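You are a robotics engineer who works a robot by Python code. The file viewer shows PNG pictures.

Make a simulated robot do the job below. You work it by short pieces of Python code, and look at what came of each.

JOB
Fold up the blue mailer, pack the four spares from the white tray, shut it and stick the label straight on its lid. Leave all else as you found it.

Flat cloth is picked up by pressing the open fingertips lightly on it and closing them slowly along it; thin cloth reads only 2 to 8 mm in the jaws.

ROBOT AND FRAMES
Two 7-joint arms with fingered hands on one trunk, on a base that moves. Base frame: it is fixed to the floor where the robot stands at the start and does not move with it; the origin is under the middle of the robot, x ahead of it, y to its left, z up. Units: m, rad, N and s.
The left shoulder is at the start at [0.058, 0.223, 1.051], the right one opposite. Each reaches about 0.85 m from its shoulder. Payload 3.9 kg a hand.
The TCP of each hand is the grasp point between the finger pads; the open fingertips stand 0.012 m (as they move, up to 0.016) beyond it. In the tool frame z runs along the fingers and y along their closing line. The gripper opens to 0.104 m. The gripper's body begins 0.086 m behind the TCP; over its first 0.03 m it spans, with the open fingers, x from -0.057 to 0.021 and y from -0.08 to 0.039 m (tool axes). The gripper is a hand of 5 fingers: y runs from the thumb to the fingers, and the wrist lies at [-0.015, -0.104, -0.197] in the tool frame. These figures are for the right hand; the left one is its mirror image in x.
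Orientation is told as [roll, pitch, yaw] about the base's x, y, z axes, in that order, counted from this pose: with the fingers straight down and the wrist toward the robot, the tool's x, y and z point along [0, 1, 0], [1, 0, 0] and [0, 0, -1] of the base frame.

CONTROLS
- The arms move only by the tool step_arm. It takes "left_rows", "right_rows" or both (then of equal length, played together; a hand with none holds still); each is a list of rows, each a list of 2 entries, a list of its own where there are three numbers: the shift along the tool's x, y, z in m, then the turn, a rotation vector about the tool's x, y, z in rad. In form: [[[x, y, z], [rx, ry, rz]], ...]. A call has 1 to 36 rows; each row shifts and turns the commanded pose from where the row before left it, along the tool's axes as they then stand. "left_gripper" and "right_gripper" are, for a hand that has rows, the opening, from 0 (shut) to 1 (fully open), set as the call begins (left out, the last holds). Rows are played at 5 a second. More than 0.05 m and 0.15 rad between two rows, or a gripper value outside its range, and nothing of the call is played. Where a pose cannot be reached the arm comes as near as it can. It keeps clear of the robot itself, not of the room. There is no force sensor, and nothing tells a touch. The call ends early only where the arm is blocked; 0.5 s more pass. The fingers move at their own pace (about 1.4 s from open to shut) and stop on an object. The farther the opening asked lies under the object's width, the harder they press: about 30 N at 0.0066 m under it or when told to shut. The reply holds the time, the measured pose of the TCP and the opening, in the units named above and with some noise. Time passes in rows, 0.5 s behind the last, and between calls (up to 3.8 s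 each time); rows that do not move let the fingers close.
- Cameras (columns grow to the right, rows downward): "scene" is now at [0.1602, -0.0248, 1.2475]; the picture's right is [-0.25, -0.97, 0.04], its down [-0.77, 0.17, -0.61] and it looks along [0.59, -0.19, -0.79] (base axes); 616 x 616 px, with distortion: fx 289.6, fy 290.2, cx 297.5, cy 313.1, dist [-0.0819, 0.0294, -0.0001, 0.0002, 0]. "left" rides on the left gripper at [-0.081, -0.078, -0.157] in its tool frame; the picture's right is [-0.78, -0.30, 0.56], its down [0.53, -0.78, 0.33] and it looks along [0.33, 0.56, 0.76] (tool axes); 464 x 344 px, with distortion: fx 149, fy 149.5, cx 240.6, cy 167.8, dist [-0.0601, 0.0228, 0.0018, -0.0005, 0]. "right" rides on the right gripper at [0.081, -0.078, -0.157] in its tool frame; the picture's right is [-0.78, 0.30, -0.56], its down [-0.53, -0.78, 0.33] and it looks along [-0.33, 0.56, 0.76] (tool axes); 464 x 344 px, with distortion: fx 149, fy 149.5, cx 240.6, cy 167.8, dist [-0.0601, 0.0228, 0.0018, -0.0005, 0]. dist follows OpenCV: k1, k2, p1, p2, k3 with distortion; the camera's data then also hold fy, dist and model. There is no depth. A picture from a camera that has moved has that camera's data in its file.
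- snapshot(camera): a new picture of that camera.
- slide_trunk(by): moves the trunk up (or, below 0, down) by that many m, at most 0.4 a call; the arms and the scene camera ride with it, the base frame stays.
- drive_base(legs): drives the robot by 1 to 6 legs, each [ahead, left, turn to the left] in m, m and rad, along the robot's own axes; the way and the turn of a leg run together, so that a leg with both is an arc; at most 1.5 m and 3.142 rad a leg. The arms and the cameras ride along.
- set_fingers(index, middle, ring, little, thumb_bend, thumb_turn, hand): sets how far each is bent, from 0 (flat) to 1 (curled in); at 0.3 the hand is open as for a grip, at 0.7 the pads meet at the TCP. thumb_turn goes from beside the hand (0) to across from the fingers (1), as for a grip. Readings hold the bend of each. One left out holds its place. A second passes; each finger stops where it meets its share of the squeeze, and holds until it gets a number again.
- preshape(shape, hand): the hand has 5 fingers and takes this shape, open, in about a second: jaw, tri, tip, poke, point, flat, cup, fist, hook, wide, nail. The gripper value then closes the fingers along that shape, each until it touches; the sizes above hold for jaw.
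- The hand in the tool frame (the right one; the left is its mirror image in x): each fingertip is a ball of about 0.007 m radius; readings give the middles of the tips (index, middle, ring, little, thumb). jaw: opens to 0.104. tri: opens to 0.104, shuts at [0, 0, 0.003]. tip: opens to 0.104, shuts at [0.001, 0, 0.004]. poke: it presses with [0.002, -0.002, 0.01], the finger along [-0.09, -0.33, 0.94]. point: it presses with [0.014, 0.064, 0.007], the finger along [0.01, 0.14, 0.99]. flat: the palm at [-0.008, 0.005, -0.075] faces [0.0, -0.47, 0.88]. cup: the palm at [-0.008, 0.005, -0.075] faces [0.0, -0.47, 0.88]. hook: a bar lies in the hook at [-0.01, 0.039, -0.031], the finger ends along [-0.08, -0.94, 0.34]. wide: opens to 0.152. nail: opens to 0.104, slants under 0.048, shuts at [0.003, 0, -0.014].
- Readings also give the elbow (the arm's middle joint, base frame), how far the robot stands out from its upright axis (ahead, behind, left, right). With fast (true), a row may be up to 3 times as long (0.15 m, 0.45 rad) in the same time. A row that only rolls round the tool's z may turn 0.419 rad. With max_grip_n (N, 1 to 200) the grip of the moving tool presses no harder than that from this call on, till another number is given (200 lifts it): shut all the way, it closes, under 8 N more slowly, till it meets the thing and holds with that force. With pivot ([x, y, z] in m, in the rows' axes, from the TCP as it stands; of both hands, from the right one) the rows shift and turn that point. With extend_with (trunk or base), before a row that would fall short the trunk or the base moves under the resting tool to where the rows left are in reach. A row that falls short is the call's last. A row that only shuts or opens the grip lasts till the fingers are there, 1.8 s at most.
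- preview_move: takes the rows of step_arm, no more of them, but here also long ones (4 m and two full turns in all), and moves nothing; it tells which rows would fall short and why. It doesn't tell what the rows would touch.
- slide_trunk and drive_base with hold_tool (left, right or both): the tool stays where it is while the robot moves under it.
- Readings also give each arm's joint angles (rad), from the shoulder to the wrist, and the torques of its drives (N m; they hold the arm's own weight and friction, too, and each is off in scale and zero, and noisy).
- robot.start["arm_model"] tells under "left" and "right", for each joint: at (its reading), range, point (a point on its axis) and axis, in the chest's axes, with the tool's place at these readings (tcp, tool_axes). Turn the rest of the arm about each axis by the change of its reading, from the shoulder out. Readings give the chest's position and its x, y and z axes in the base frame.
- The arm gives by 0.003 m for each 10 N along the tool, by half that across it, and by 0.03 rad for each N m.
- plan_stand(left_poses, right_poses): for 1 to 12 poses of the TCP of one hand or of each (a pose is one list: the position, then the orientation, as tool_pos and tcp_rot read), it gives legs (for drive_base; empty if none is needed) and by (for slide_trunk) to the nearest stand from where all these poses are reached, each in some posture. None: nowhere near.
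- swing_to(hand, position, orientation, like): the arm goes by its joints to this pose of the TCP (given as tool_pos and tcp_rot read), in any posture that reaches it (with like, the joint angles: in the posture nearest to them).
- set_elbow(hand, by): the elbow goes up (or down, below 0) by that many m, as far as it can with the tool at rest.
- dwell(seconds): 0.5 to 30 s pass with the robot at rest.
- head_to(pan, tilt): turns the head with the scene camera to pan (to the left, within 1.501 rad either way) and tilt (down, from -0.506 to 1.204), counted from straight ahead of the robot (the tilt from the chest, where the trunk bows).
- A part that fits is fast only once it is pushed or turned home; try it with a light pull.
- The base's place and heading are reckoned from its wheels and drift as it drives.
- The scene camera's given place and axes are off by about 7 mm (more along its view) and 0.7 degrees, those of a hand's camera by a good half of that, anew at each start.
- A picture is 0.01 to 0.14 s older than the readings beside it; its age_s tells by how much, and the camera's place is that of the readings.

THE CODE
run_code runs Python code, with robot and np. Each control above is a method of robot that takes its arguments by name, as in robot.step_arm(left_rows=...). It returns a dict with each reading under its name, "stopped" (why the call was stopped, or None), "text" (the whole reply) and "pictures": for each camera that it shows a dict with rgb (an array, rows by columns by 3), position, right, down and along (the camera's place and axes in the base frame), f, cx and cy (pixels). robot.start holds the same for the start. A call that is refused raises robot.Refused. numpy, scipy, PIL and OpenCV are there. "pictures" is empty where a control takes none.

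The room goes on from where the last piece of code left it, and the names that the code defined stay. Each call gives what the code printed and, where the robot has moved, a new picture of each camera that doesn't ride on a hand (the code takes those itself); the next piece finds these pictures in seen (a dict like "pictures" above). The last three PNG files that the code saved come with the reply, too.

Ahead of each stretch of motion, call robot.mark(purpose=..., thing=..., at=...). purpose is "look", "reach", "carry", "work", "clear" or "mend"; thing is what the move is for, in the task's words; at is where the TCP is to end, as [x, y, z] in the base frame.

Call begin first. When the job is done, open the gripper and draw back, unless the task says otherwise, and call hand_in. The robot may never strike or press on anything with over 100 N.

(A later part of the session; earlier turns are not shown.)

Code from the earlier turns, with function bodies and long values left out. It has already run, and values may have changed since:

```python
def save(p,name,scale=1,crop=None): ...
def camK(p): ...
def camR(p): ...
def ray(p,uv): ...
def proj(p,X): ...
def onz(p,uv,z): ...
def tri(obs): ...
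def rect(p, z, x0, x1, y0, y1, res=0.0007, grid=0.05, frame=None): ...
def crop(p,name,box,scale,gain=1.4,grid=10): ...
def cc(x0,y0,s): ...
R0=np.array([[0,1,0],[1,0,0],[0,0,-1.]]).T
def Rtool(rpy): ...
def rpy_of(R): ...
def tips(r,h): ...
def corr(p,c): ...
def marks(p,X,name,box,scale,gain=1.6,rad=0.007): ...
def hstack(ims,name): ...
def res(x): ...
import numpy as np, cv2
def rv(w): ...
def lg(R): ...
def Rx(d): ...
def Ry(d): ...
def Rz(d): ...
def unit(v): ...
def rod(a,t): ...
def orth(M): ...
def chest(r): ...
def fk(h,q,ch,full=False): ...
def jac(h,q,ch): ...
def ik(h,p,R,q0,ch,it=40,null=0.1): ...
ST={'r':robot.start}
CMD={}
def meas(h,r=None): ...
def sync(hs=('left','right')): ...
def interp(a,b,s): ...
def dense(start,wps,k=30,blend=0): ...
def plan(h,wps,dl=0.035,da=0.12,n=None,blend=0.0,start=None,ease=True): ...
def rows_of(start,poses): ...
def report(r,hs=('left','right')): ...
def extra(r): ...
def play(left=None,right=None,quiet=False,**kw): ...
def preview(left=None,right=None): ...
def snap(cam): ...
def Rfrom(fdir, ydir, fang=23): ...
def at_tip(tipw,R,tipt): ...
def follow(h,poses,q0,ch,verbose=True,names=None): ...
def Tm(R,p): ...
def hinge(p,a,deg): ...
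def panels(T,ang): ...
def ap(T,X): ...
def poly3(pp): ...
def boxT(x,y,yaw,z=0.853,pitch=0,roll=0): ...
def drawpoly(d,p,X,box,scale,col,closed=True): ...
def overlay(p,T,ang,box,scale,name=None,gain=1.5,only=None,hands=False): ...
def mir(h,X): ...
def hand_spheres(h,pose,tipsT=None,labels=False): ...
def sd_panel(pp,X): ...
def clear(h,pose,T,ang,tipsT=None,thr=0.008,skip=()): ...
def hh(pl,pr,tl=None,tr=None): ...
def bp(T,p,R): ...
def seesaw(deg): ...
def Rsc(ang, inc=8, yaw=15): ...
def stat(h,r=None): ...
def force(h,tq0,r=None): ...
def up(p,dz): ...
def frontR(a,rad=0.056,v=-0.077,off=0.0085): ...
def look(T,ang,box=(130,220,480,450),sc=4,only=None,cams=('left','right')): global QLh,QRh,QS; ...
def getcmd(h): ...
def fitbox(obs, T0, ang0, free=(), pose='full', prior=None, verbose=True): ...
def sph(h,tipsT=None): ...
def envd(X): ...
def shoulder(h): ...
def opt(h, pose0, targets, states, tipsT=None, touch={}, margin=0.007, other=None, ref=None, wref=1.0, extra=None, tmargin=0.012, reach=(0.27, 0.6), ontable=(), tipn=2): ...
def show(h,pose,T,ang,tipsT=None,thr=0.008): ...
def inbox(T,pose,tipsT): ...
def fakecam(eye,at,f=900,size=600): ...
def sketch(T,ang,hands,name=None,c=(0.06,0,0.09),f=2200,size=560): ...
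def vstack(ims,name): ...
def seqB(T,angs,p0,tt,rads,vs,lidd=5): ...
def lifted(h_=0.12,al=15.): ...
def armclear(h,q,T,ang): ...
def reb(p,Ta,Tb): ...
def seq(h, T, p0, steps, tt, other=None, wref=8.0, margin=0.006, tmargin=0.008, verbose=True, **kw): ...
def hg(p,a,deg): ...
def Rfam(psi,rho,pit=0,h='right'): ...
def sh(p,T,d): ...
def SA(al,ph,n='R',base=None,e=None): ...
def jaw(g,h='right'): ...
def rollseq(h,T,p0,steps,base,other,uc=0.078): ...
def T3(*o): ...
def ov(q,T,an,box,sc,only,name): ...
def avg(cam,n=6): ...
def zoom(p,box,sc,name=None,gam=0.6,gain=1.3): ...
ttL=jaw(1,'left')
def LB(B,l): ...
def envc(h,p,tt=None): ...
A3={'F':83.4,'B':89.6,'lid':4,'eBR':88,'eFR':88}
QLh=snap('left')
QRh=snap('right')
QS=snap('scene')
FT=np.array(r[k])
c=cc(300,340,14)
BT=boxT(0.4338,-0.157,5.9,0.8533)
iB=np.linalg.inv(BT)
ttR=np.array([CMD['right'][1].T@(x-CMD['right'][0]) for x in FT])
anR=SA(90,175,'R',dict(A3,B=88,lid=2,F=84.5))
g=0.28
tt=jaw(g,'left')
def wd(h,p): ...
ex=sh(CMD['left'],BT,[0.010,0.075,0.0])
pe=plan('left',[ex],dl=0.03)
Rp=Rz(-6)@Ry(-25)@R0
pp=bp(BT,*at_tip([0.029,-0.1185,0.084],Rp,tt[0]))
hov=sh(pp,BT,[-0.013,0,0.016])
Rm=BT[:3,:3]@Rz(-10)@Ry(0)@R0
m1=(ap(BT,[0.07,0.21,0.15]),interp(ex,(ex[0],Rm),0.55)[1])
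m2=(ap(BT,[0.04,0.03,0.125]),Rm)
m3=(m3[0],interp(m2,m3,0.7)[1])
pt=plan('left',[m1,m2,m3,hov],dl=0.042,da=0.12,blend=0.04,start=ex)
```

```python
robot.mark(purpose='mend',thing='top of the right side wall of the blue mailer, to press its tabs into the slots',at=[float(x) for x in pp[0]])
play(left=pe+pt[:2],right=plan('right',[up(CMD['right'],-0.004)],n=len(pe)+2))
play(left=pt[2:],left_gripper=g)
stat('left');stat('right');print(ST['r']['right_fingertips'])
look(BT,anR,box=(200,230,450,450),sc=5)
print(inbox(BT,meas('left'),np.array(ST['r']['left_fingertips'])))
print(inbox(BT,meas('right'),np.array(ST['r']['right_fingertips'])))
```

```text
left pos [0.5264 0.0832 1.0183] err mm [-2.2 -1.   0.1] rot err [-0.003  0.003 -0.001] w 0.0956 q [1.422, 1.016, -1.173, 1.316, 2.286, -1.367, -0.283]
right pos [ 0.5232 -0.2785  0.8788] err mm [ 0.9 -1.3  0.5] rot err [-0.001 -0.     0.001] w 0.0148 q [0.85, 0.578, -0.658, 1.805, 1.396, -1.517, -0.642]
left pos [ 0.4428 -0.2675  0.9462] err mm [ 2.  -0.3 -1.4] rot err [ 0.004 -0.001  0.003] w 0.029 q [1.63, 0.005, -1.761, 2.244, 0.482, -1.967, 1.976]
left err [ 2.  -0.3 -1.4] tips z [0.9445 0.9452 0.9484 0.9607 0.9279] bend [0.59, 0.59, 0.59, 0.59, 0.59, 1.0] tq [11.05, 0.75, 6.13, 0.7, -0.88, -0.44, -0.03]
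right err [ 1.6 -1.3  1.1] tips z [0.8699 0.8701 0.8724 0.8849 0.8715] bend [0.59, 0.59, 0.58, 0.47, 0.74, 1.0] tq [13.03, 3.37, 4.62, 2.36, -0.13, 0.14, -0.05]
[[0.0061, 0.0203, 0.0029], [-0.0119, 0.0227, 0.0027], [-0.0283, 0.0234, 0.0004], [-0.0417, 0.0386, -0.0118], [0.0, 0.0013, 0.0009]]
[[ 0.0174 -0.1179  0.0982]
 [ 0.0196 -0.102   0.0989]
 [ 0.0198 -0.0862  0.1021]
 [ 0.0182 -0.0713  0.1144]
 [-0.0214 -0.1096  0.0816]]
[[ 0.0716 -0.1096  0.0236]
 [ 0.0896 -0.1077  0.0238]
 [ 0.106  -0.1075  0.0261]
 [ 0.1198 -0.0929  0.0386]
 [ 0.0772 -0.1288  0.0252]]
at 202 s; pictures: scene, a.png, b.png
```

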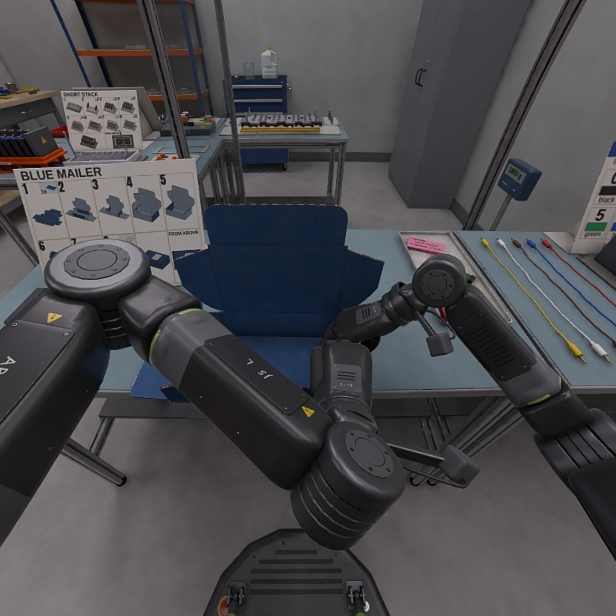

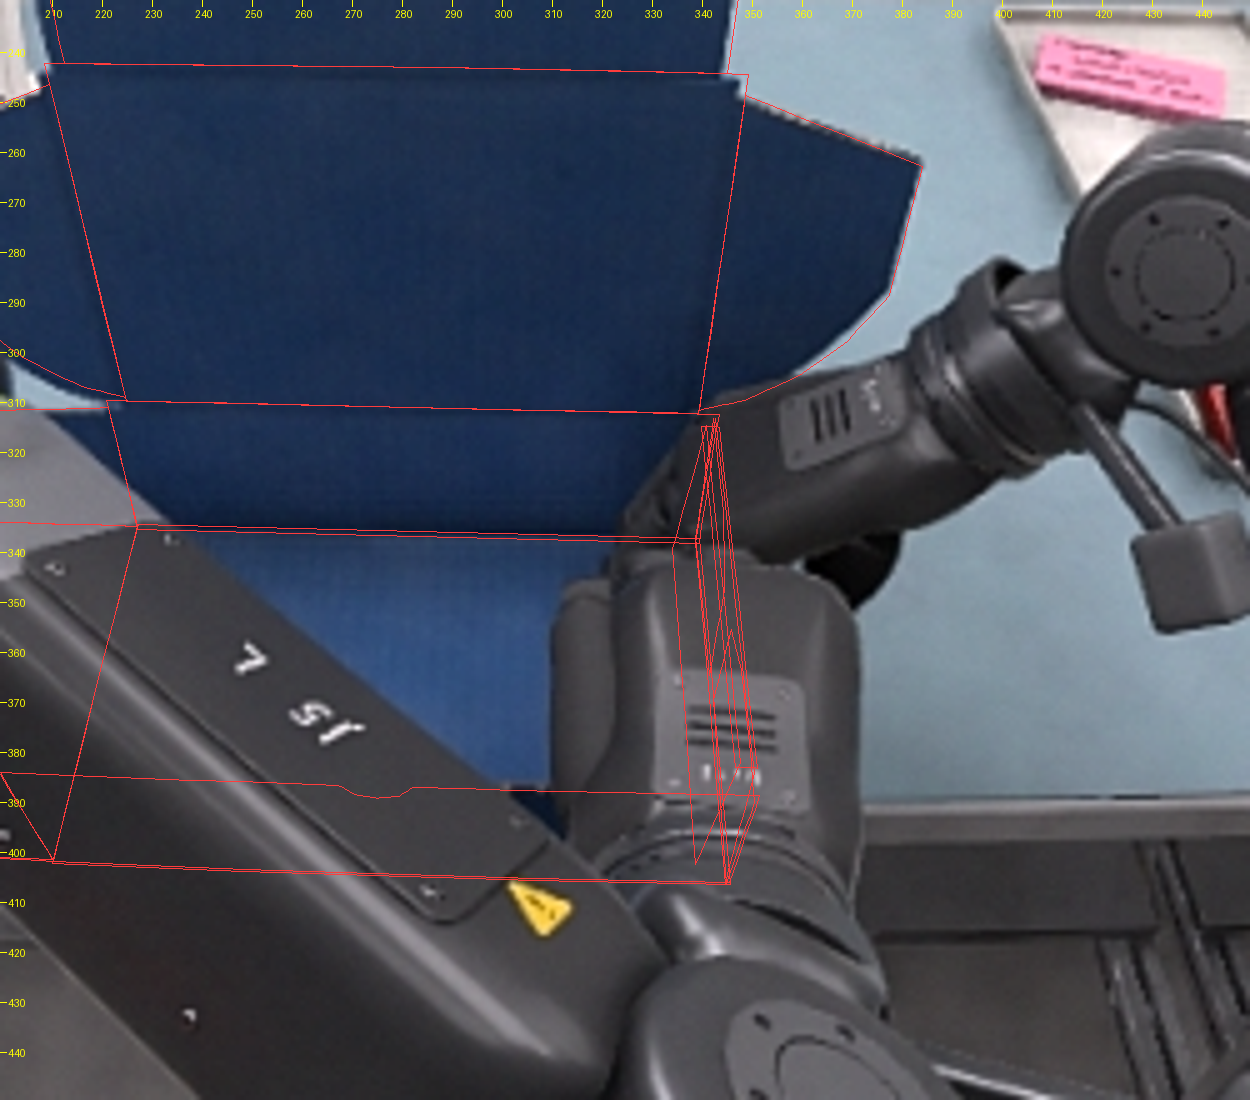

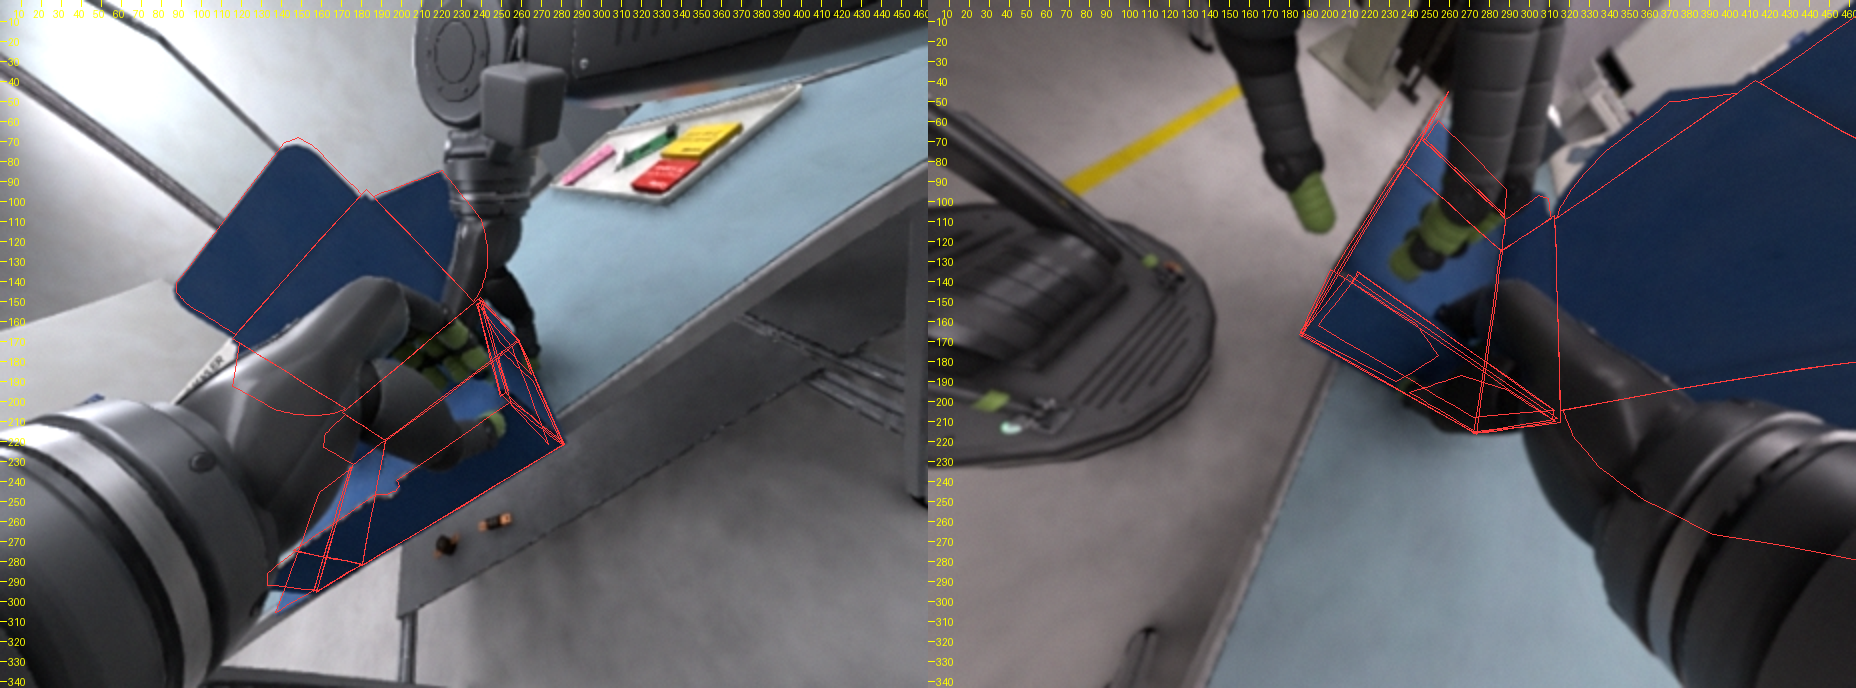

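```python
hstack([zoom(QLh,(215,140,295,230),10),zoom(QRh,(180,85,270,175),10)],'a.png')
q1=sh(hov,BT,[0.003,0,-0.012]);q2=sh(hov,BT,[0.0115,-0.0003,-0.0135]);q3=sh(hov,BT,[0.0115,-0.0003,-0.026])
play(left=[q1,q2]+plan('left',[q3],n=3,start=q2),right=[CMD['right']]*2+plan('right',[up(CMD['right'],-0.004)],n=3))
stat('left');stat('right');print(ST['r']['right_fingertips'],ST['r']['left_fingertips'])
QS=snap('scene');QLh=snap('left');QRh=snap('right')
hstack([zoom(QLh,(215,140,295,230),10),zoom(QRh,(180,100,270,190),10)],'b.png')
print(inbox(BT,meas('left'),np.array(ST['r']['left_fingertips'])))
print(inbox(BT,meas('right'),np.array(ST['r']['right_fingertips'])))
```

```text
left pos [ 0.4491 -0.2663  0.9293] err mm [-3.2  0.   7.7] rot err [-0.005 -0.022  0.004] w 0.0306 q [1.599, 0.017, -1.82, 2.217, 0.403, -1.93, 1.986]
right pos [ 0.5231 -0.2778  0.8774] err mm [ 0.8 -0.6  3.1] rot err [-0.001 -0.003  0.001] w 0.0148 q [0.85, 0.576, -0.658, 1.808, 1.391, -1.513, -0.639]
left err [-3.2  0.   7.7] tips z [0.9286 0.9286 0.9317 0.9438 0.9098] bend [0.58, 0.59, 0.59, 0.59, 0.58, 1.0] tq [6.33, 0.12, 1.38, -0.41, 1.28, 0.59, -0.14]
right err [ 0.8 -0.6  3.1] tips z [0.8669 0.8677 0.8701 0.8829 0.8688] bend [0.6, 0.59, 0.58, 0.47, 0.74, 1.0] tq [11.5, 2.47, 3.53, 3.07, 0.38, 0.09, 0.05]
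[[0.0054, 0.0212, 0.0038], [-0.0105, 0.0222, 0.0031], [-0.027, 0.023, 0.0007], [-0.0417, 0.0386, -0.0118], [-0.0008, 0.0013, 0.0016]] [[-0.0066, 0.0223, 0.004], [0.011, 0.0215, 0.0035], [0.0268, 0.0216, 0.0], [0.0415, 0.024, -0.0124], [0.0004, -0.0231, 0.0026]]
[[ 0.025  -0.119   0.0823]
 [ 0.0258 -0.1014  0.0823]
 [ 0.026  -0.0855  0.0854]
 [ 0.0241 -0.0705  0.0975]
 [-0.0155 -0.108   0.0635]]
[[ 0.0716 -0.1079  0.0206]
 [ 0.0876 -0.1074  0.0214]
 [ 0.1041 -0.1071  0.0238]
 [ 0.1192 -0.0921  0.0366]
 [ 0.0773 -0.128   0.0225]]
at 204 s; pictures: scene, a.png, b.png
```

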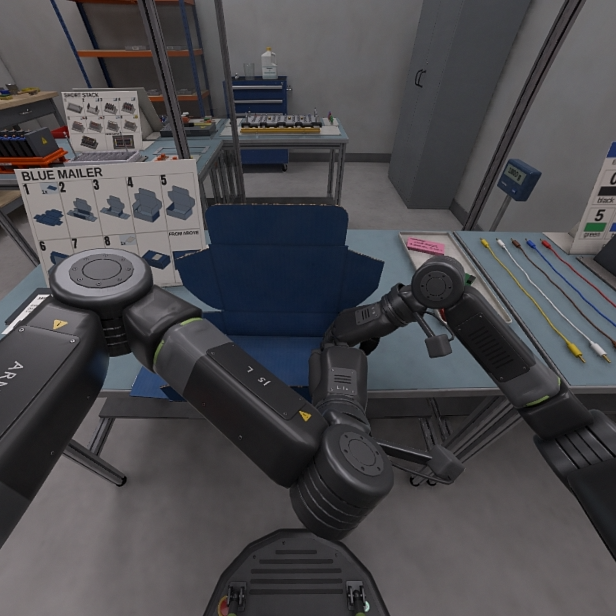

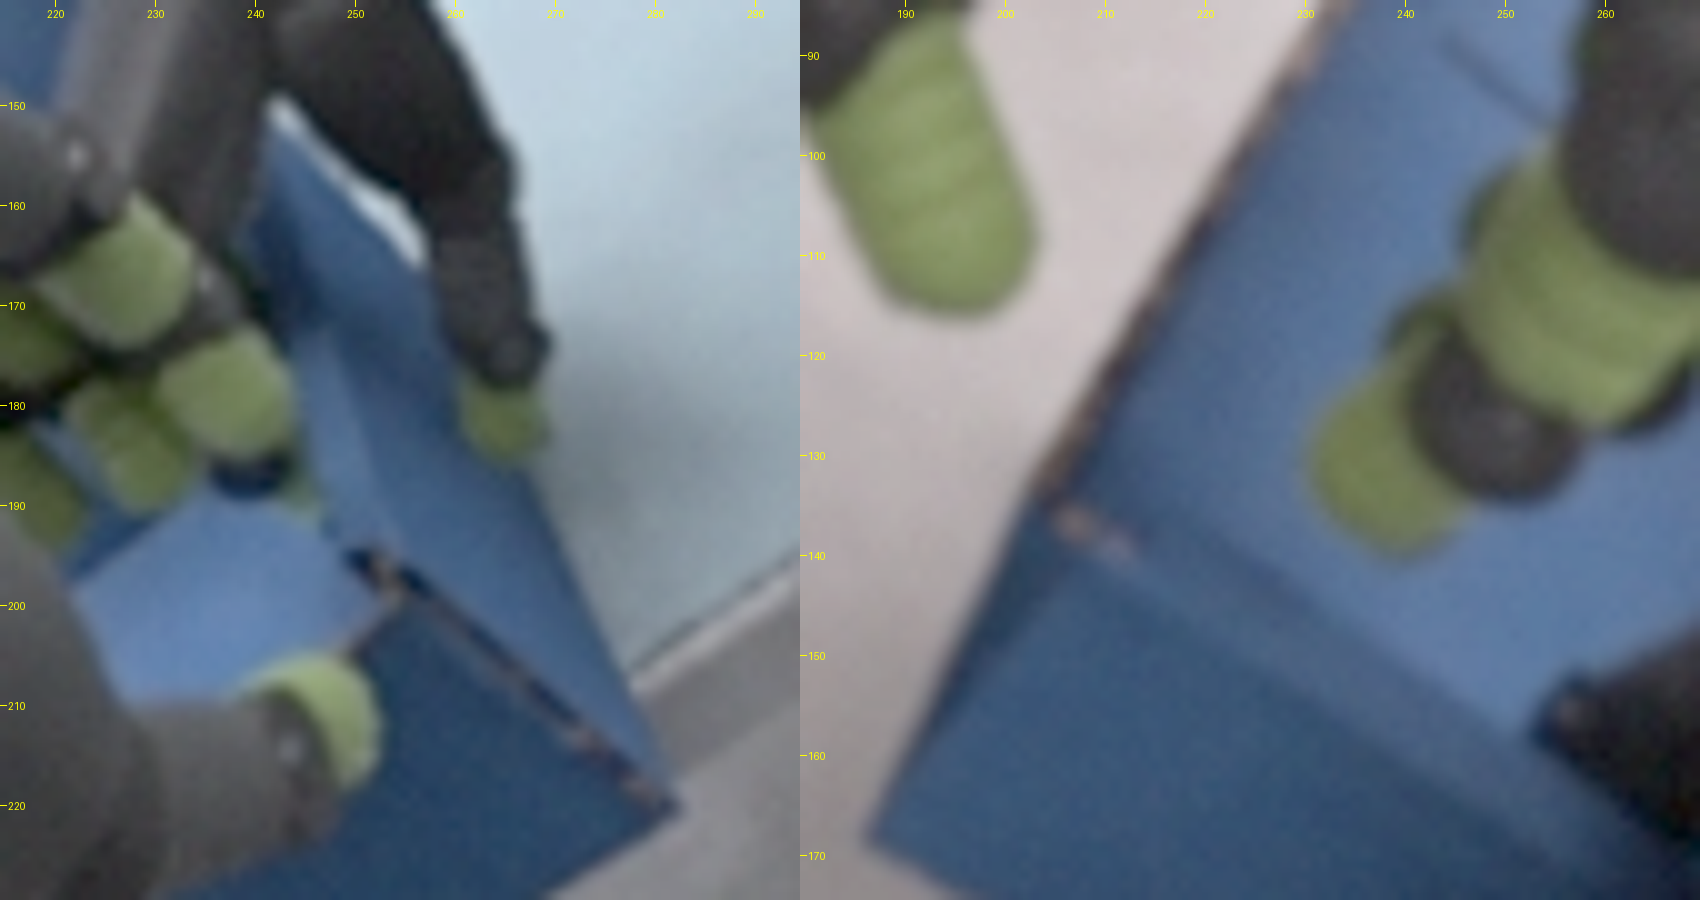

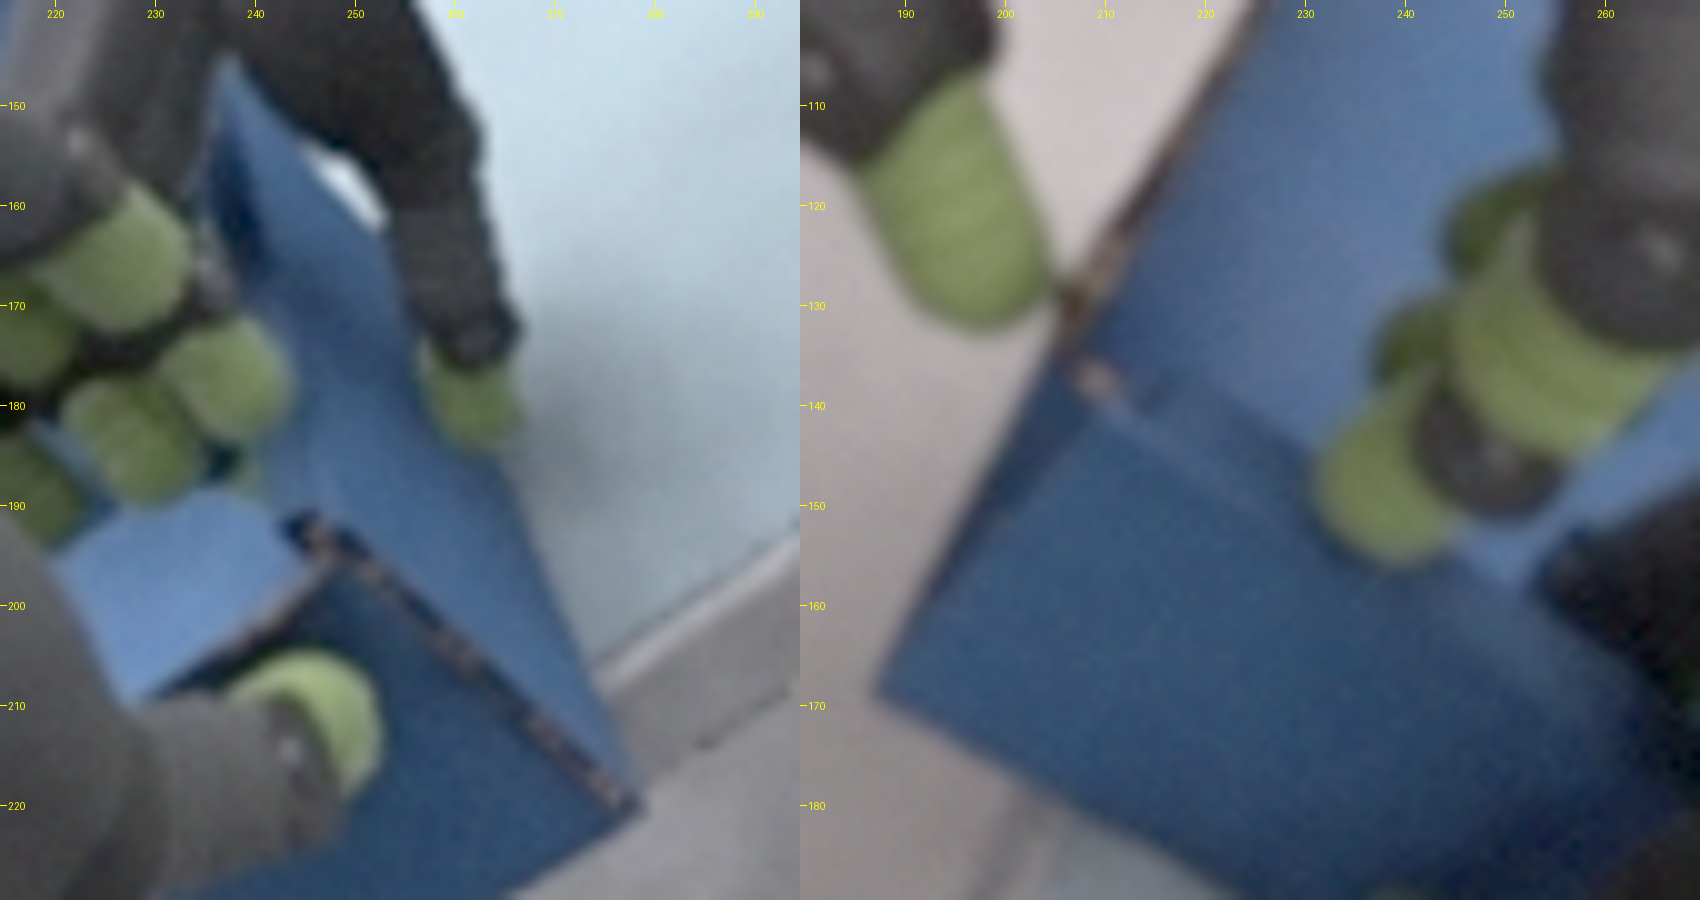

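```python
r=robot.set_fingers(hand='left',thumb_bend=0.67);ST['r']=r
stat('left');print(inbox(BT,meas('left'),np.array(ST['r']['left_fingertips'])))
QLh=snap('left');QRh=snap('right')
hstack([zoom(QLh,(215,140,295,230),10),zoom(QRh,(180,100,270,190),10)],'a.png')
```

```text
left err [-2.5 -0.5  6.4] tips z [0.9273 0.9273 0.9304 0.9426 0.9125] bend [0.58, 0.59, 0.59, 0.59, 0.66, 1.0] tq [7.09, 0.99, 2.07, -0.53, 1.4, 0.69, -0.17]
[[ 0.0256 -0.1196  0.081 ]
 [ 0.0265 -0.102   0.081 ]
 [ 0.0266 -0.0861  0.0841]
 [ 0.0248 -0.0711  0.0963]
 [-0.0053 -0.1088  0.0662]]
at 206 s; pictures: scene, a.png
```

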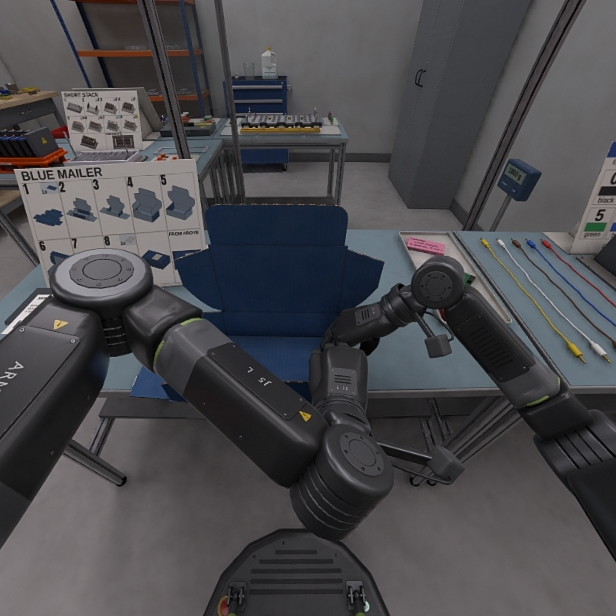

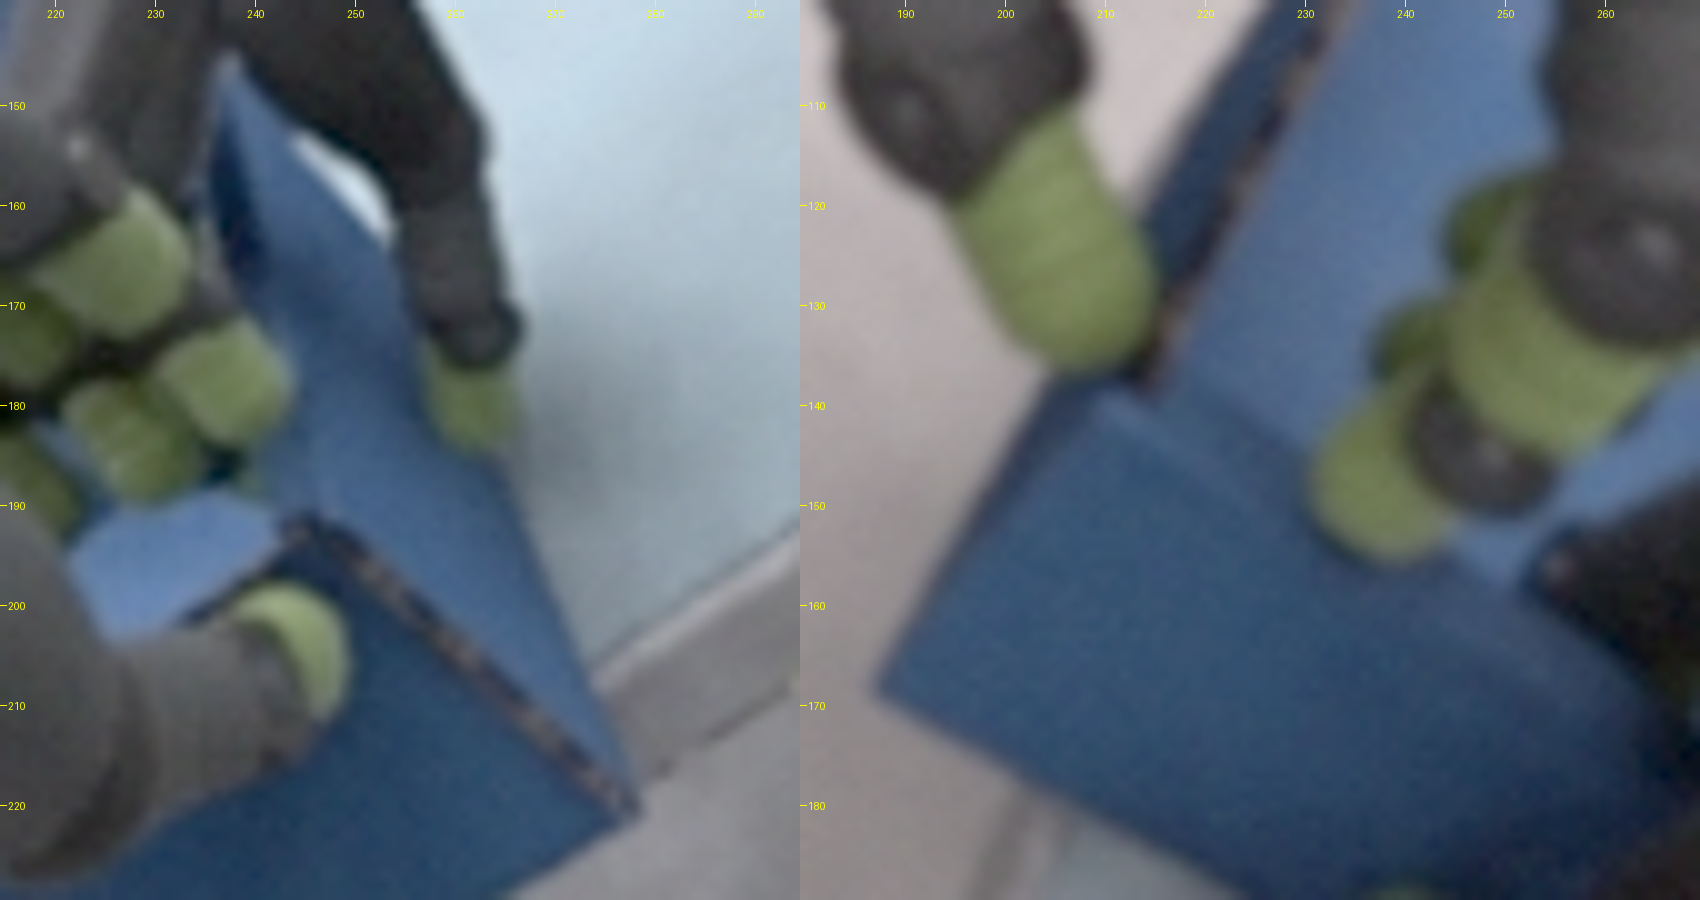

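```python
play(right=[CMD['right']]*6,right_gripper=0.0,max_grip_n=200)
stat('right');stat('left');print(ST['r']['right_fingertips'])
print(inbox(BT,meas('right'),np.array(ST['r']['right_fingertips'])));print(inbox(BT,meas('left'),np.array(ST['r']['left_fingertips']))[0])
QLh=snap('left');QRh=snap('right')
hstack([zoom(QLh,(215,140,295,230),10),zoom(QRh,(180,100,270,190),10)],'a.png')
play(right=plan('right',[up(CMD['right'],0.012)],n=3),right_gripper=0.5)
stat('right');stat('left')
QS=snap('scene');QLh=snap('left');QRh=snap('right')
hstack([zoom(QLh,(195,140,295,230),10),zoom(QRh,(180,100,290,210),8)],'b.png')
```

```text
right pos [ 0.5223 -0.2788  0.8761] err mm [ 0.  -1.6  1.8] rot err [-0.    -0.002  0.001] w 0.0147 q [0.85, 0.576, -0.66, 1.806, 1.391, -1.515, -0.641]
right err [ 0.  -1.6  1.8] tips z [0.8671 0.8679 0.8694 0.882  0.8681] bend [0.61, 0.6, 0.59, 0.49, 0.73, 1.0] tq [12.62, 1.81, 4.17, 3.23, 0.67, 0.21, 0.11]
left err [-1.6 -0.1  6.3] tips z [0.9272 0.9272 0.9303 0.9425 0.915 ] bend [0.57, 0.59, 0.59, 0.59, 0.65, 1.0] tq [7.26, 0.49, 2.31, -0.6, 1.01, 0.48, -0.15]
[[0.0062, 0.0201, 0.0023], [-0.0111, 0.0206, 0.0016], [-0.027, 0.0215, 0.0001], [-0.0422, 0.036, -0.0122], [-0.0004, 0.0024, 0.001]]
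[[ 0.0699 -0.1099  0.0208]
 [ 0.0872 -0.11    0.0216]
 [ 0.1031 -0.1095  0.0231]
 [ 0.1187 -0.0957  0.0357]
 [ 0.076  -0.1278  0.0218]]
[ 0.0266 -0.1193  0.0809]
right pos [ 0.5199 -0.28    0.8862] err mm [-2.4 -2.8 -0.1] rot err [-0.002 -0.001 -0.001] w 0.045 q [0.867, 0.578, -0.653, 1.82, 1.403, -1.532, -0.618]
right err [-2.4 -2.8 -0.1] tips z [0.8752 0.8771 0.88   0.8948 0.876 ] bend [0.48, 0.47, 0.48, 0.41, 0.58, 1.0] tq [13.72, 2.53, 5.46, 3.08, 0.43, 0.59, -0.03]
left err [-1.8 -0.2  6.3] tips z [0.9284 0.9272 0.9303 0.9425 0.9152] bend [0.57, 0.59, 0.59, 0.59, 0.65, 1.0] tq [7.25, 1.27, 2.23, -0.67, 1.04, 0.46, -0.16]
at 208 s; pictures: scene, a.png, b.png
```

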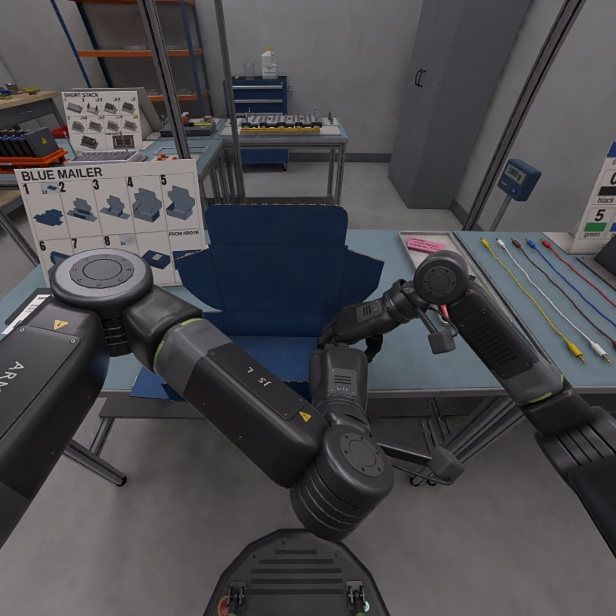

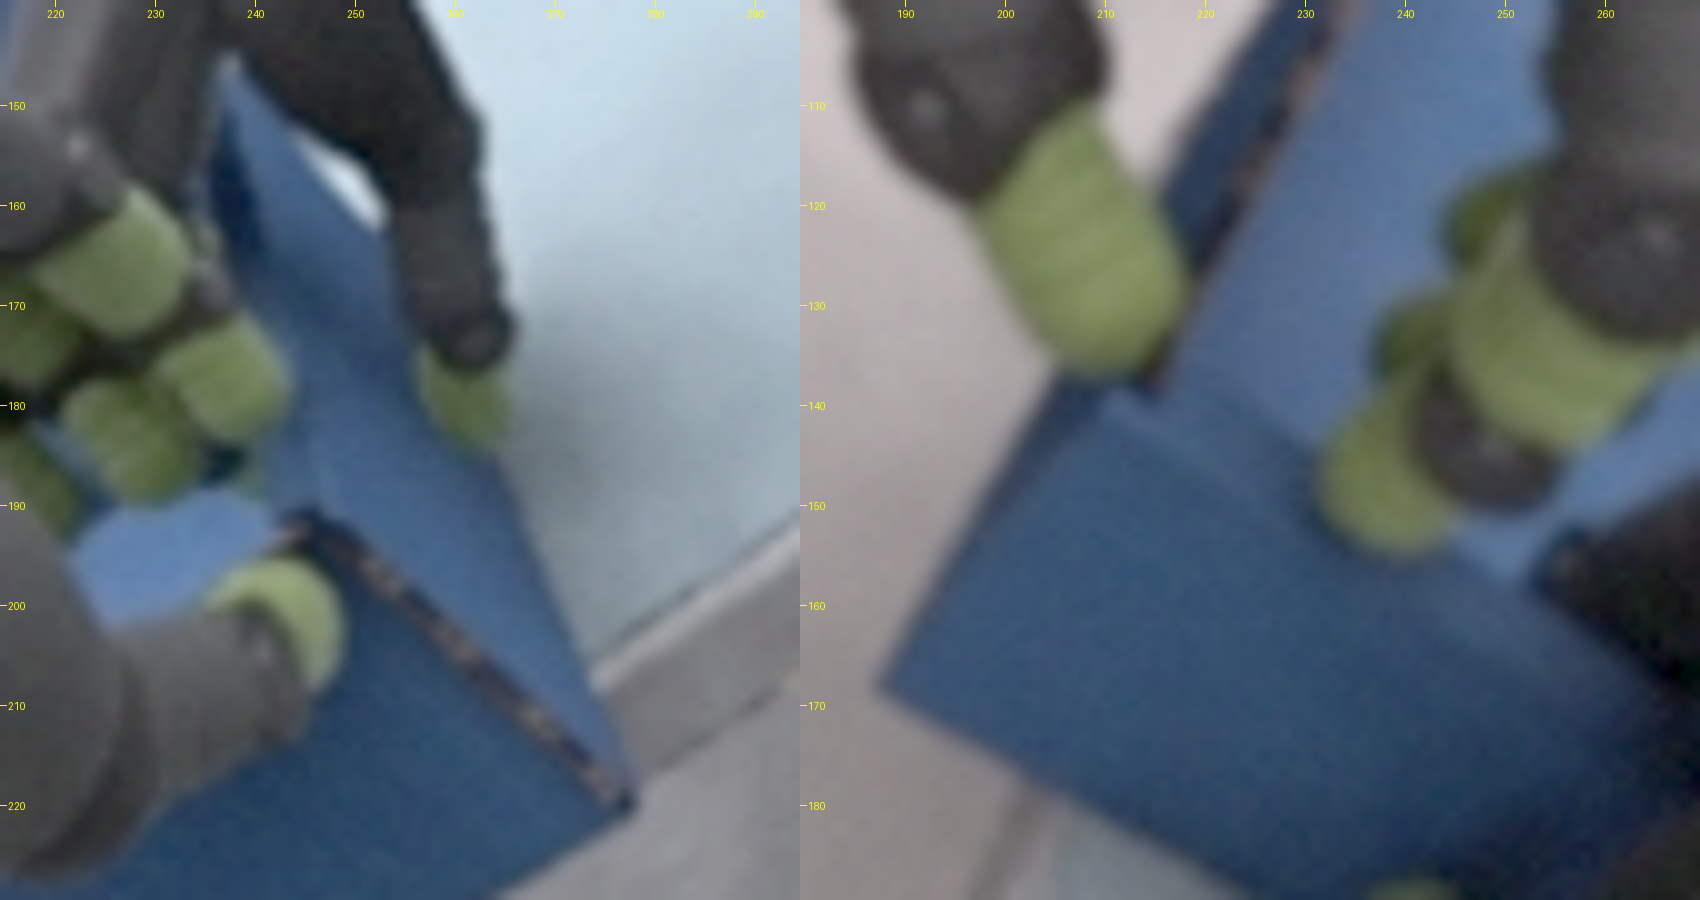

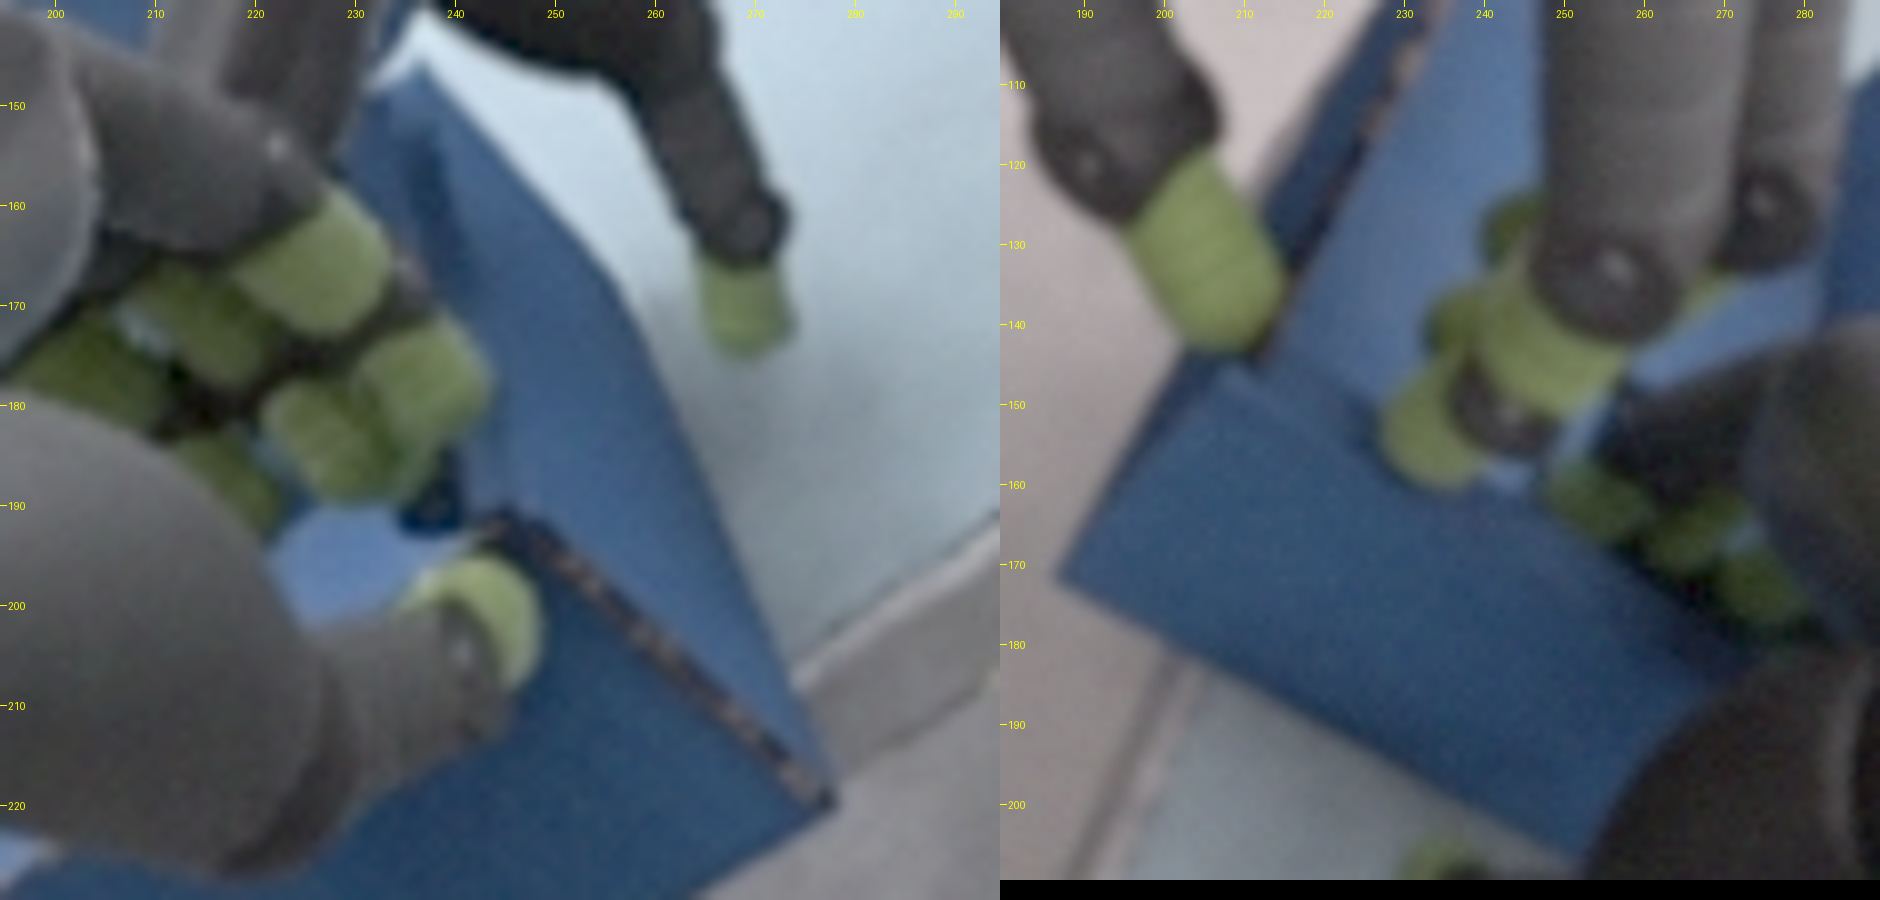

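```python
robot.mark(purpose='reach',thing='left back ear of the blue mailer',at=[float(x) for x in ap(BT,[0.157,0.225,0.035])])
a0=sh(hov,BT,[0.002,0,-0.008])
pa=[a0]+plan('left',[sh(hov,BT,[-0.003,0.005,0.012]),m2,(ap(BT,[0.06,0.14,0.125]),BT[:3,:3]@Rfam(22,14,0,'left'))],dl=0.04,blend=0.03,start=a0)
for p in pa: print(np.round(ap(iB,p[0]),3),wd('left',p),show('left',p,BT,anR,jaw(0.5,'left'),thr=0.012),hh(p,CMD['right'],jaw(0.5,'left'),jaw(0.5)))
play(left=pa,left_gripper=0.4)
look(BT,SA(90,180,'R',dict(A3,B=88,lid=2,F=88)),box=(130,180,480,450))
zoom(QS,(290,300,390,420),10,'c.png')
```

```text
[-0.002 -0.11   0.086] 0.316  ('f1', 'palm', 21)
[-0.004 -0.099  0.103] 0.305  ('f1', 'palm', 22)
[ 0.007 -0.064  0.112] 0.291  ('f0', 'palm', 24)
[ 0.02  -0.028  0.117] 0.291  ('f0', 'p0', 49)
[0.032 0.008 0.122] 0.302  ('f0', 'p0', 80)
[0.043 0.046 0.125] 0.309  ('f0', 'f0', 113)
[0.05  0.084 0.125] 0.313  ('f0', 'f0', 147)
[0.057 0.123 0.125] 0.328  ('f0', 'f2', 182)
[0.06  0.14  0.125] 0.339  ('f0', 'f2', 197)
left pos [ 0.4787 -0.0102  0.9783] err mm [-0.4  1.4  0. ] rot err [-0.006 -0.004  0.004] w 0.0415 q [1.581, 1.138, -1.398, 2.152, 1.405, -1.026, 0.728]
at 211 s; pictures: scene, a.png, b.png, c.png
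```

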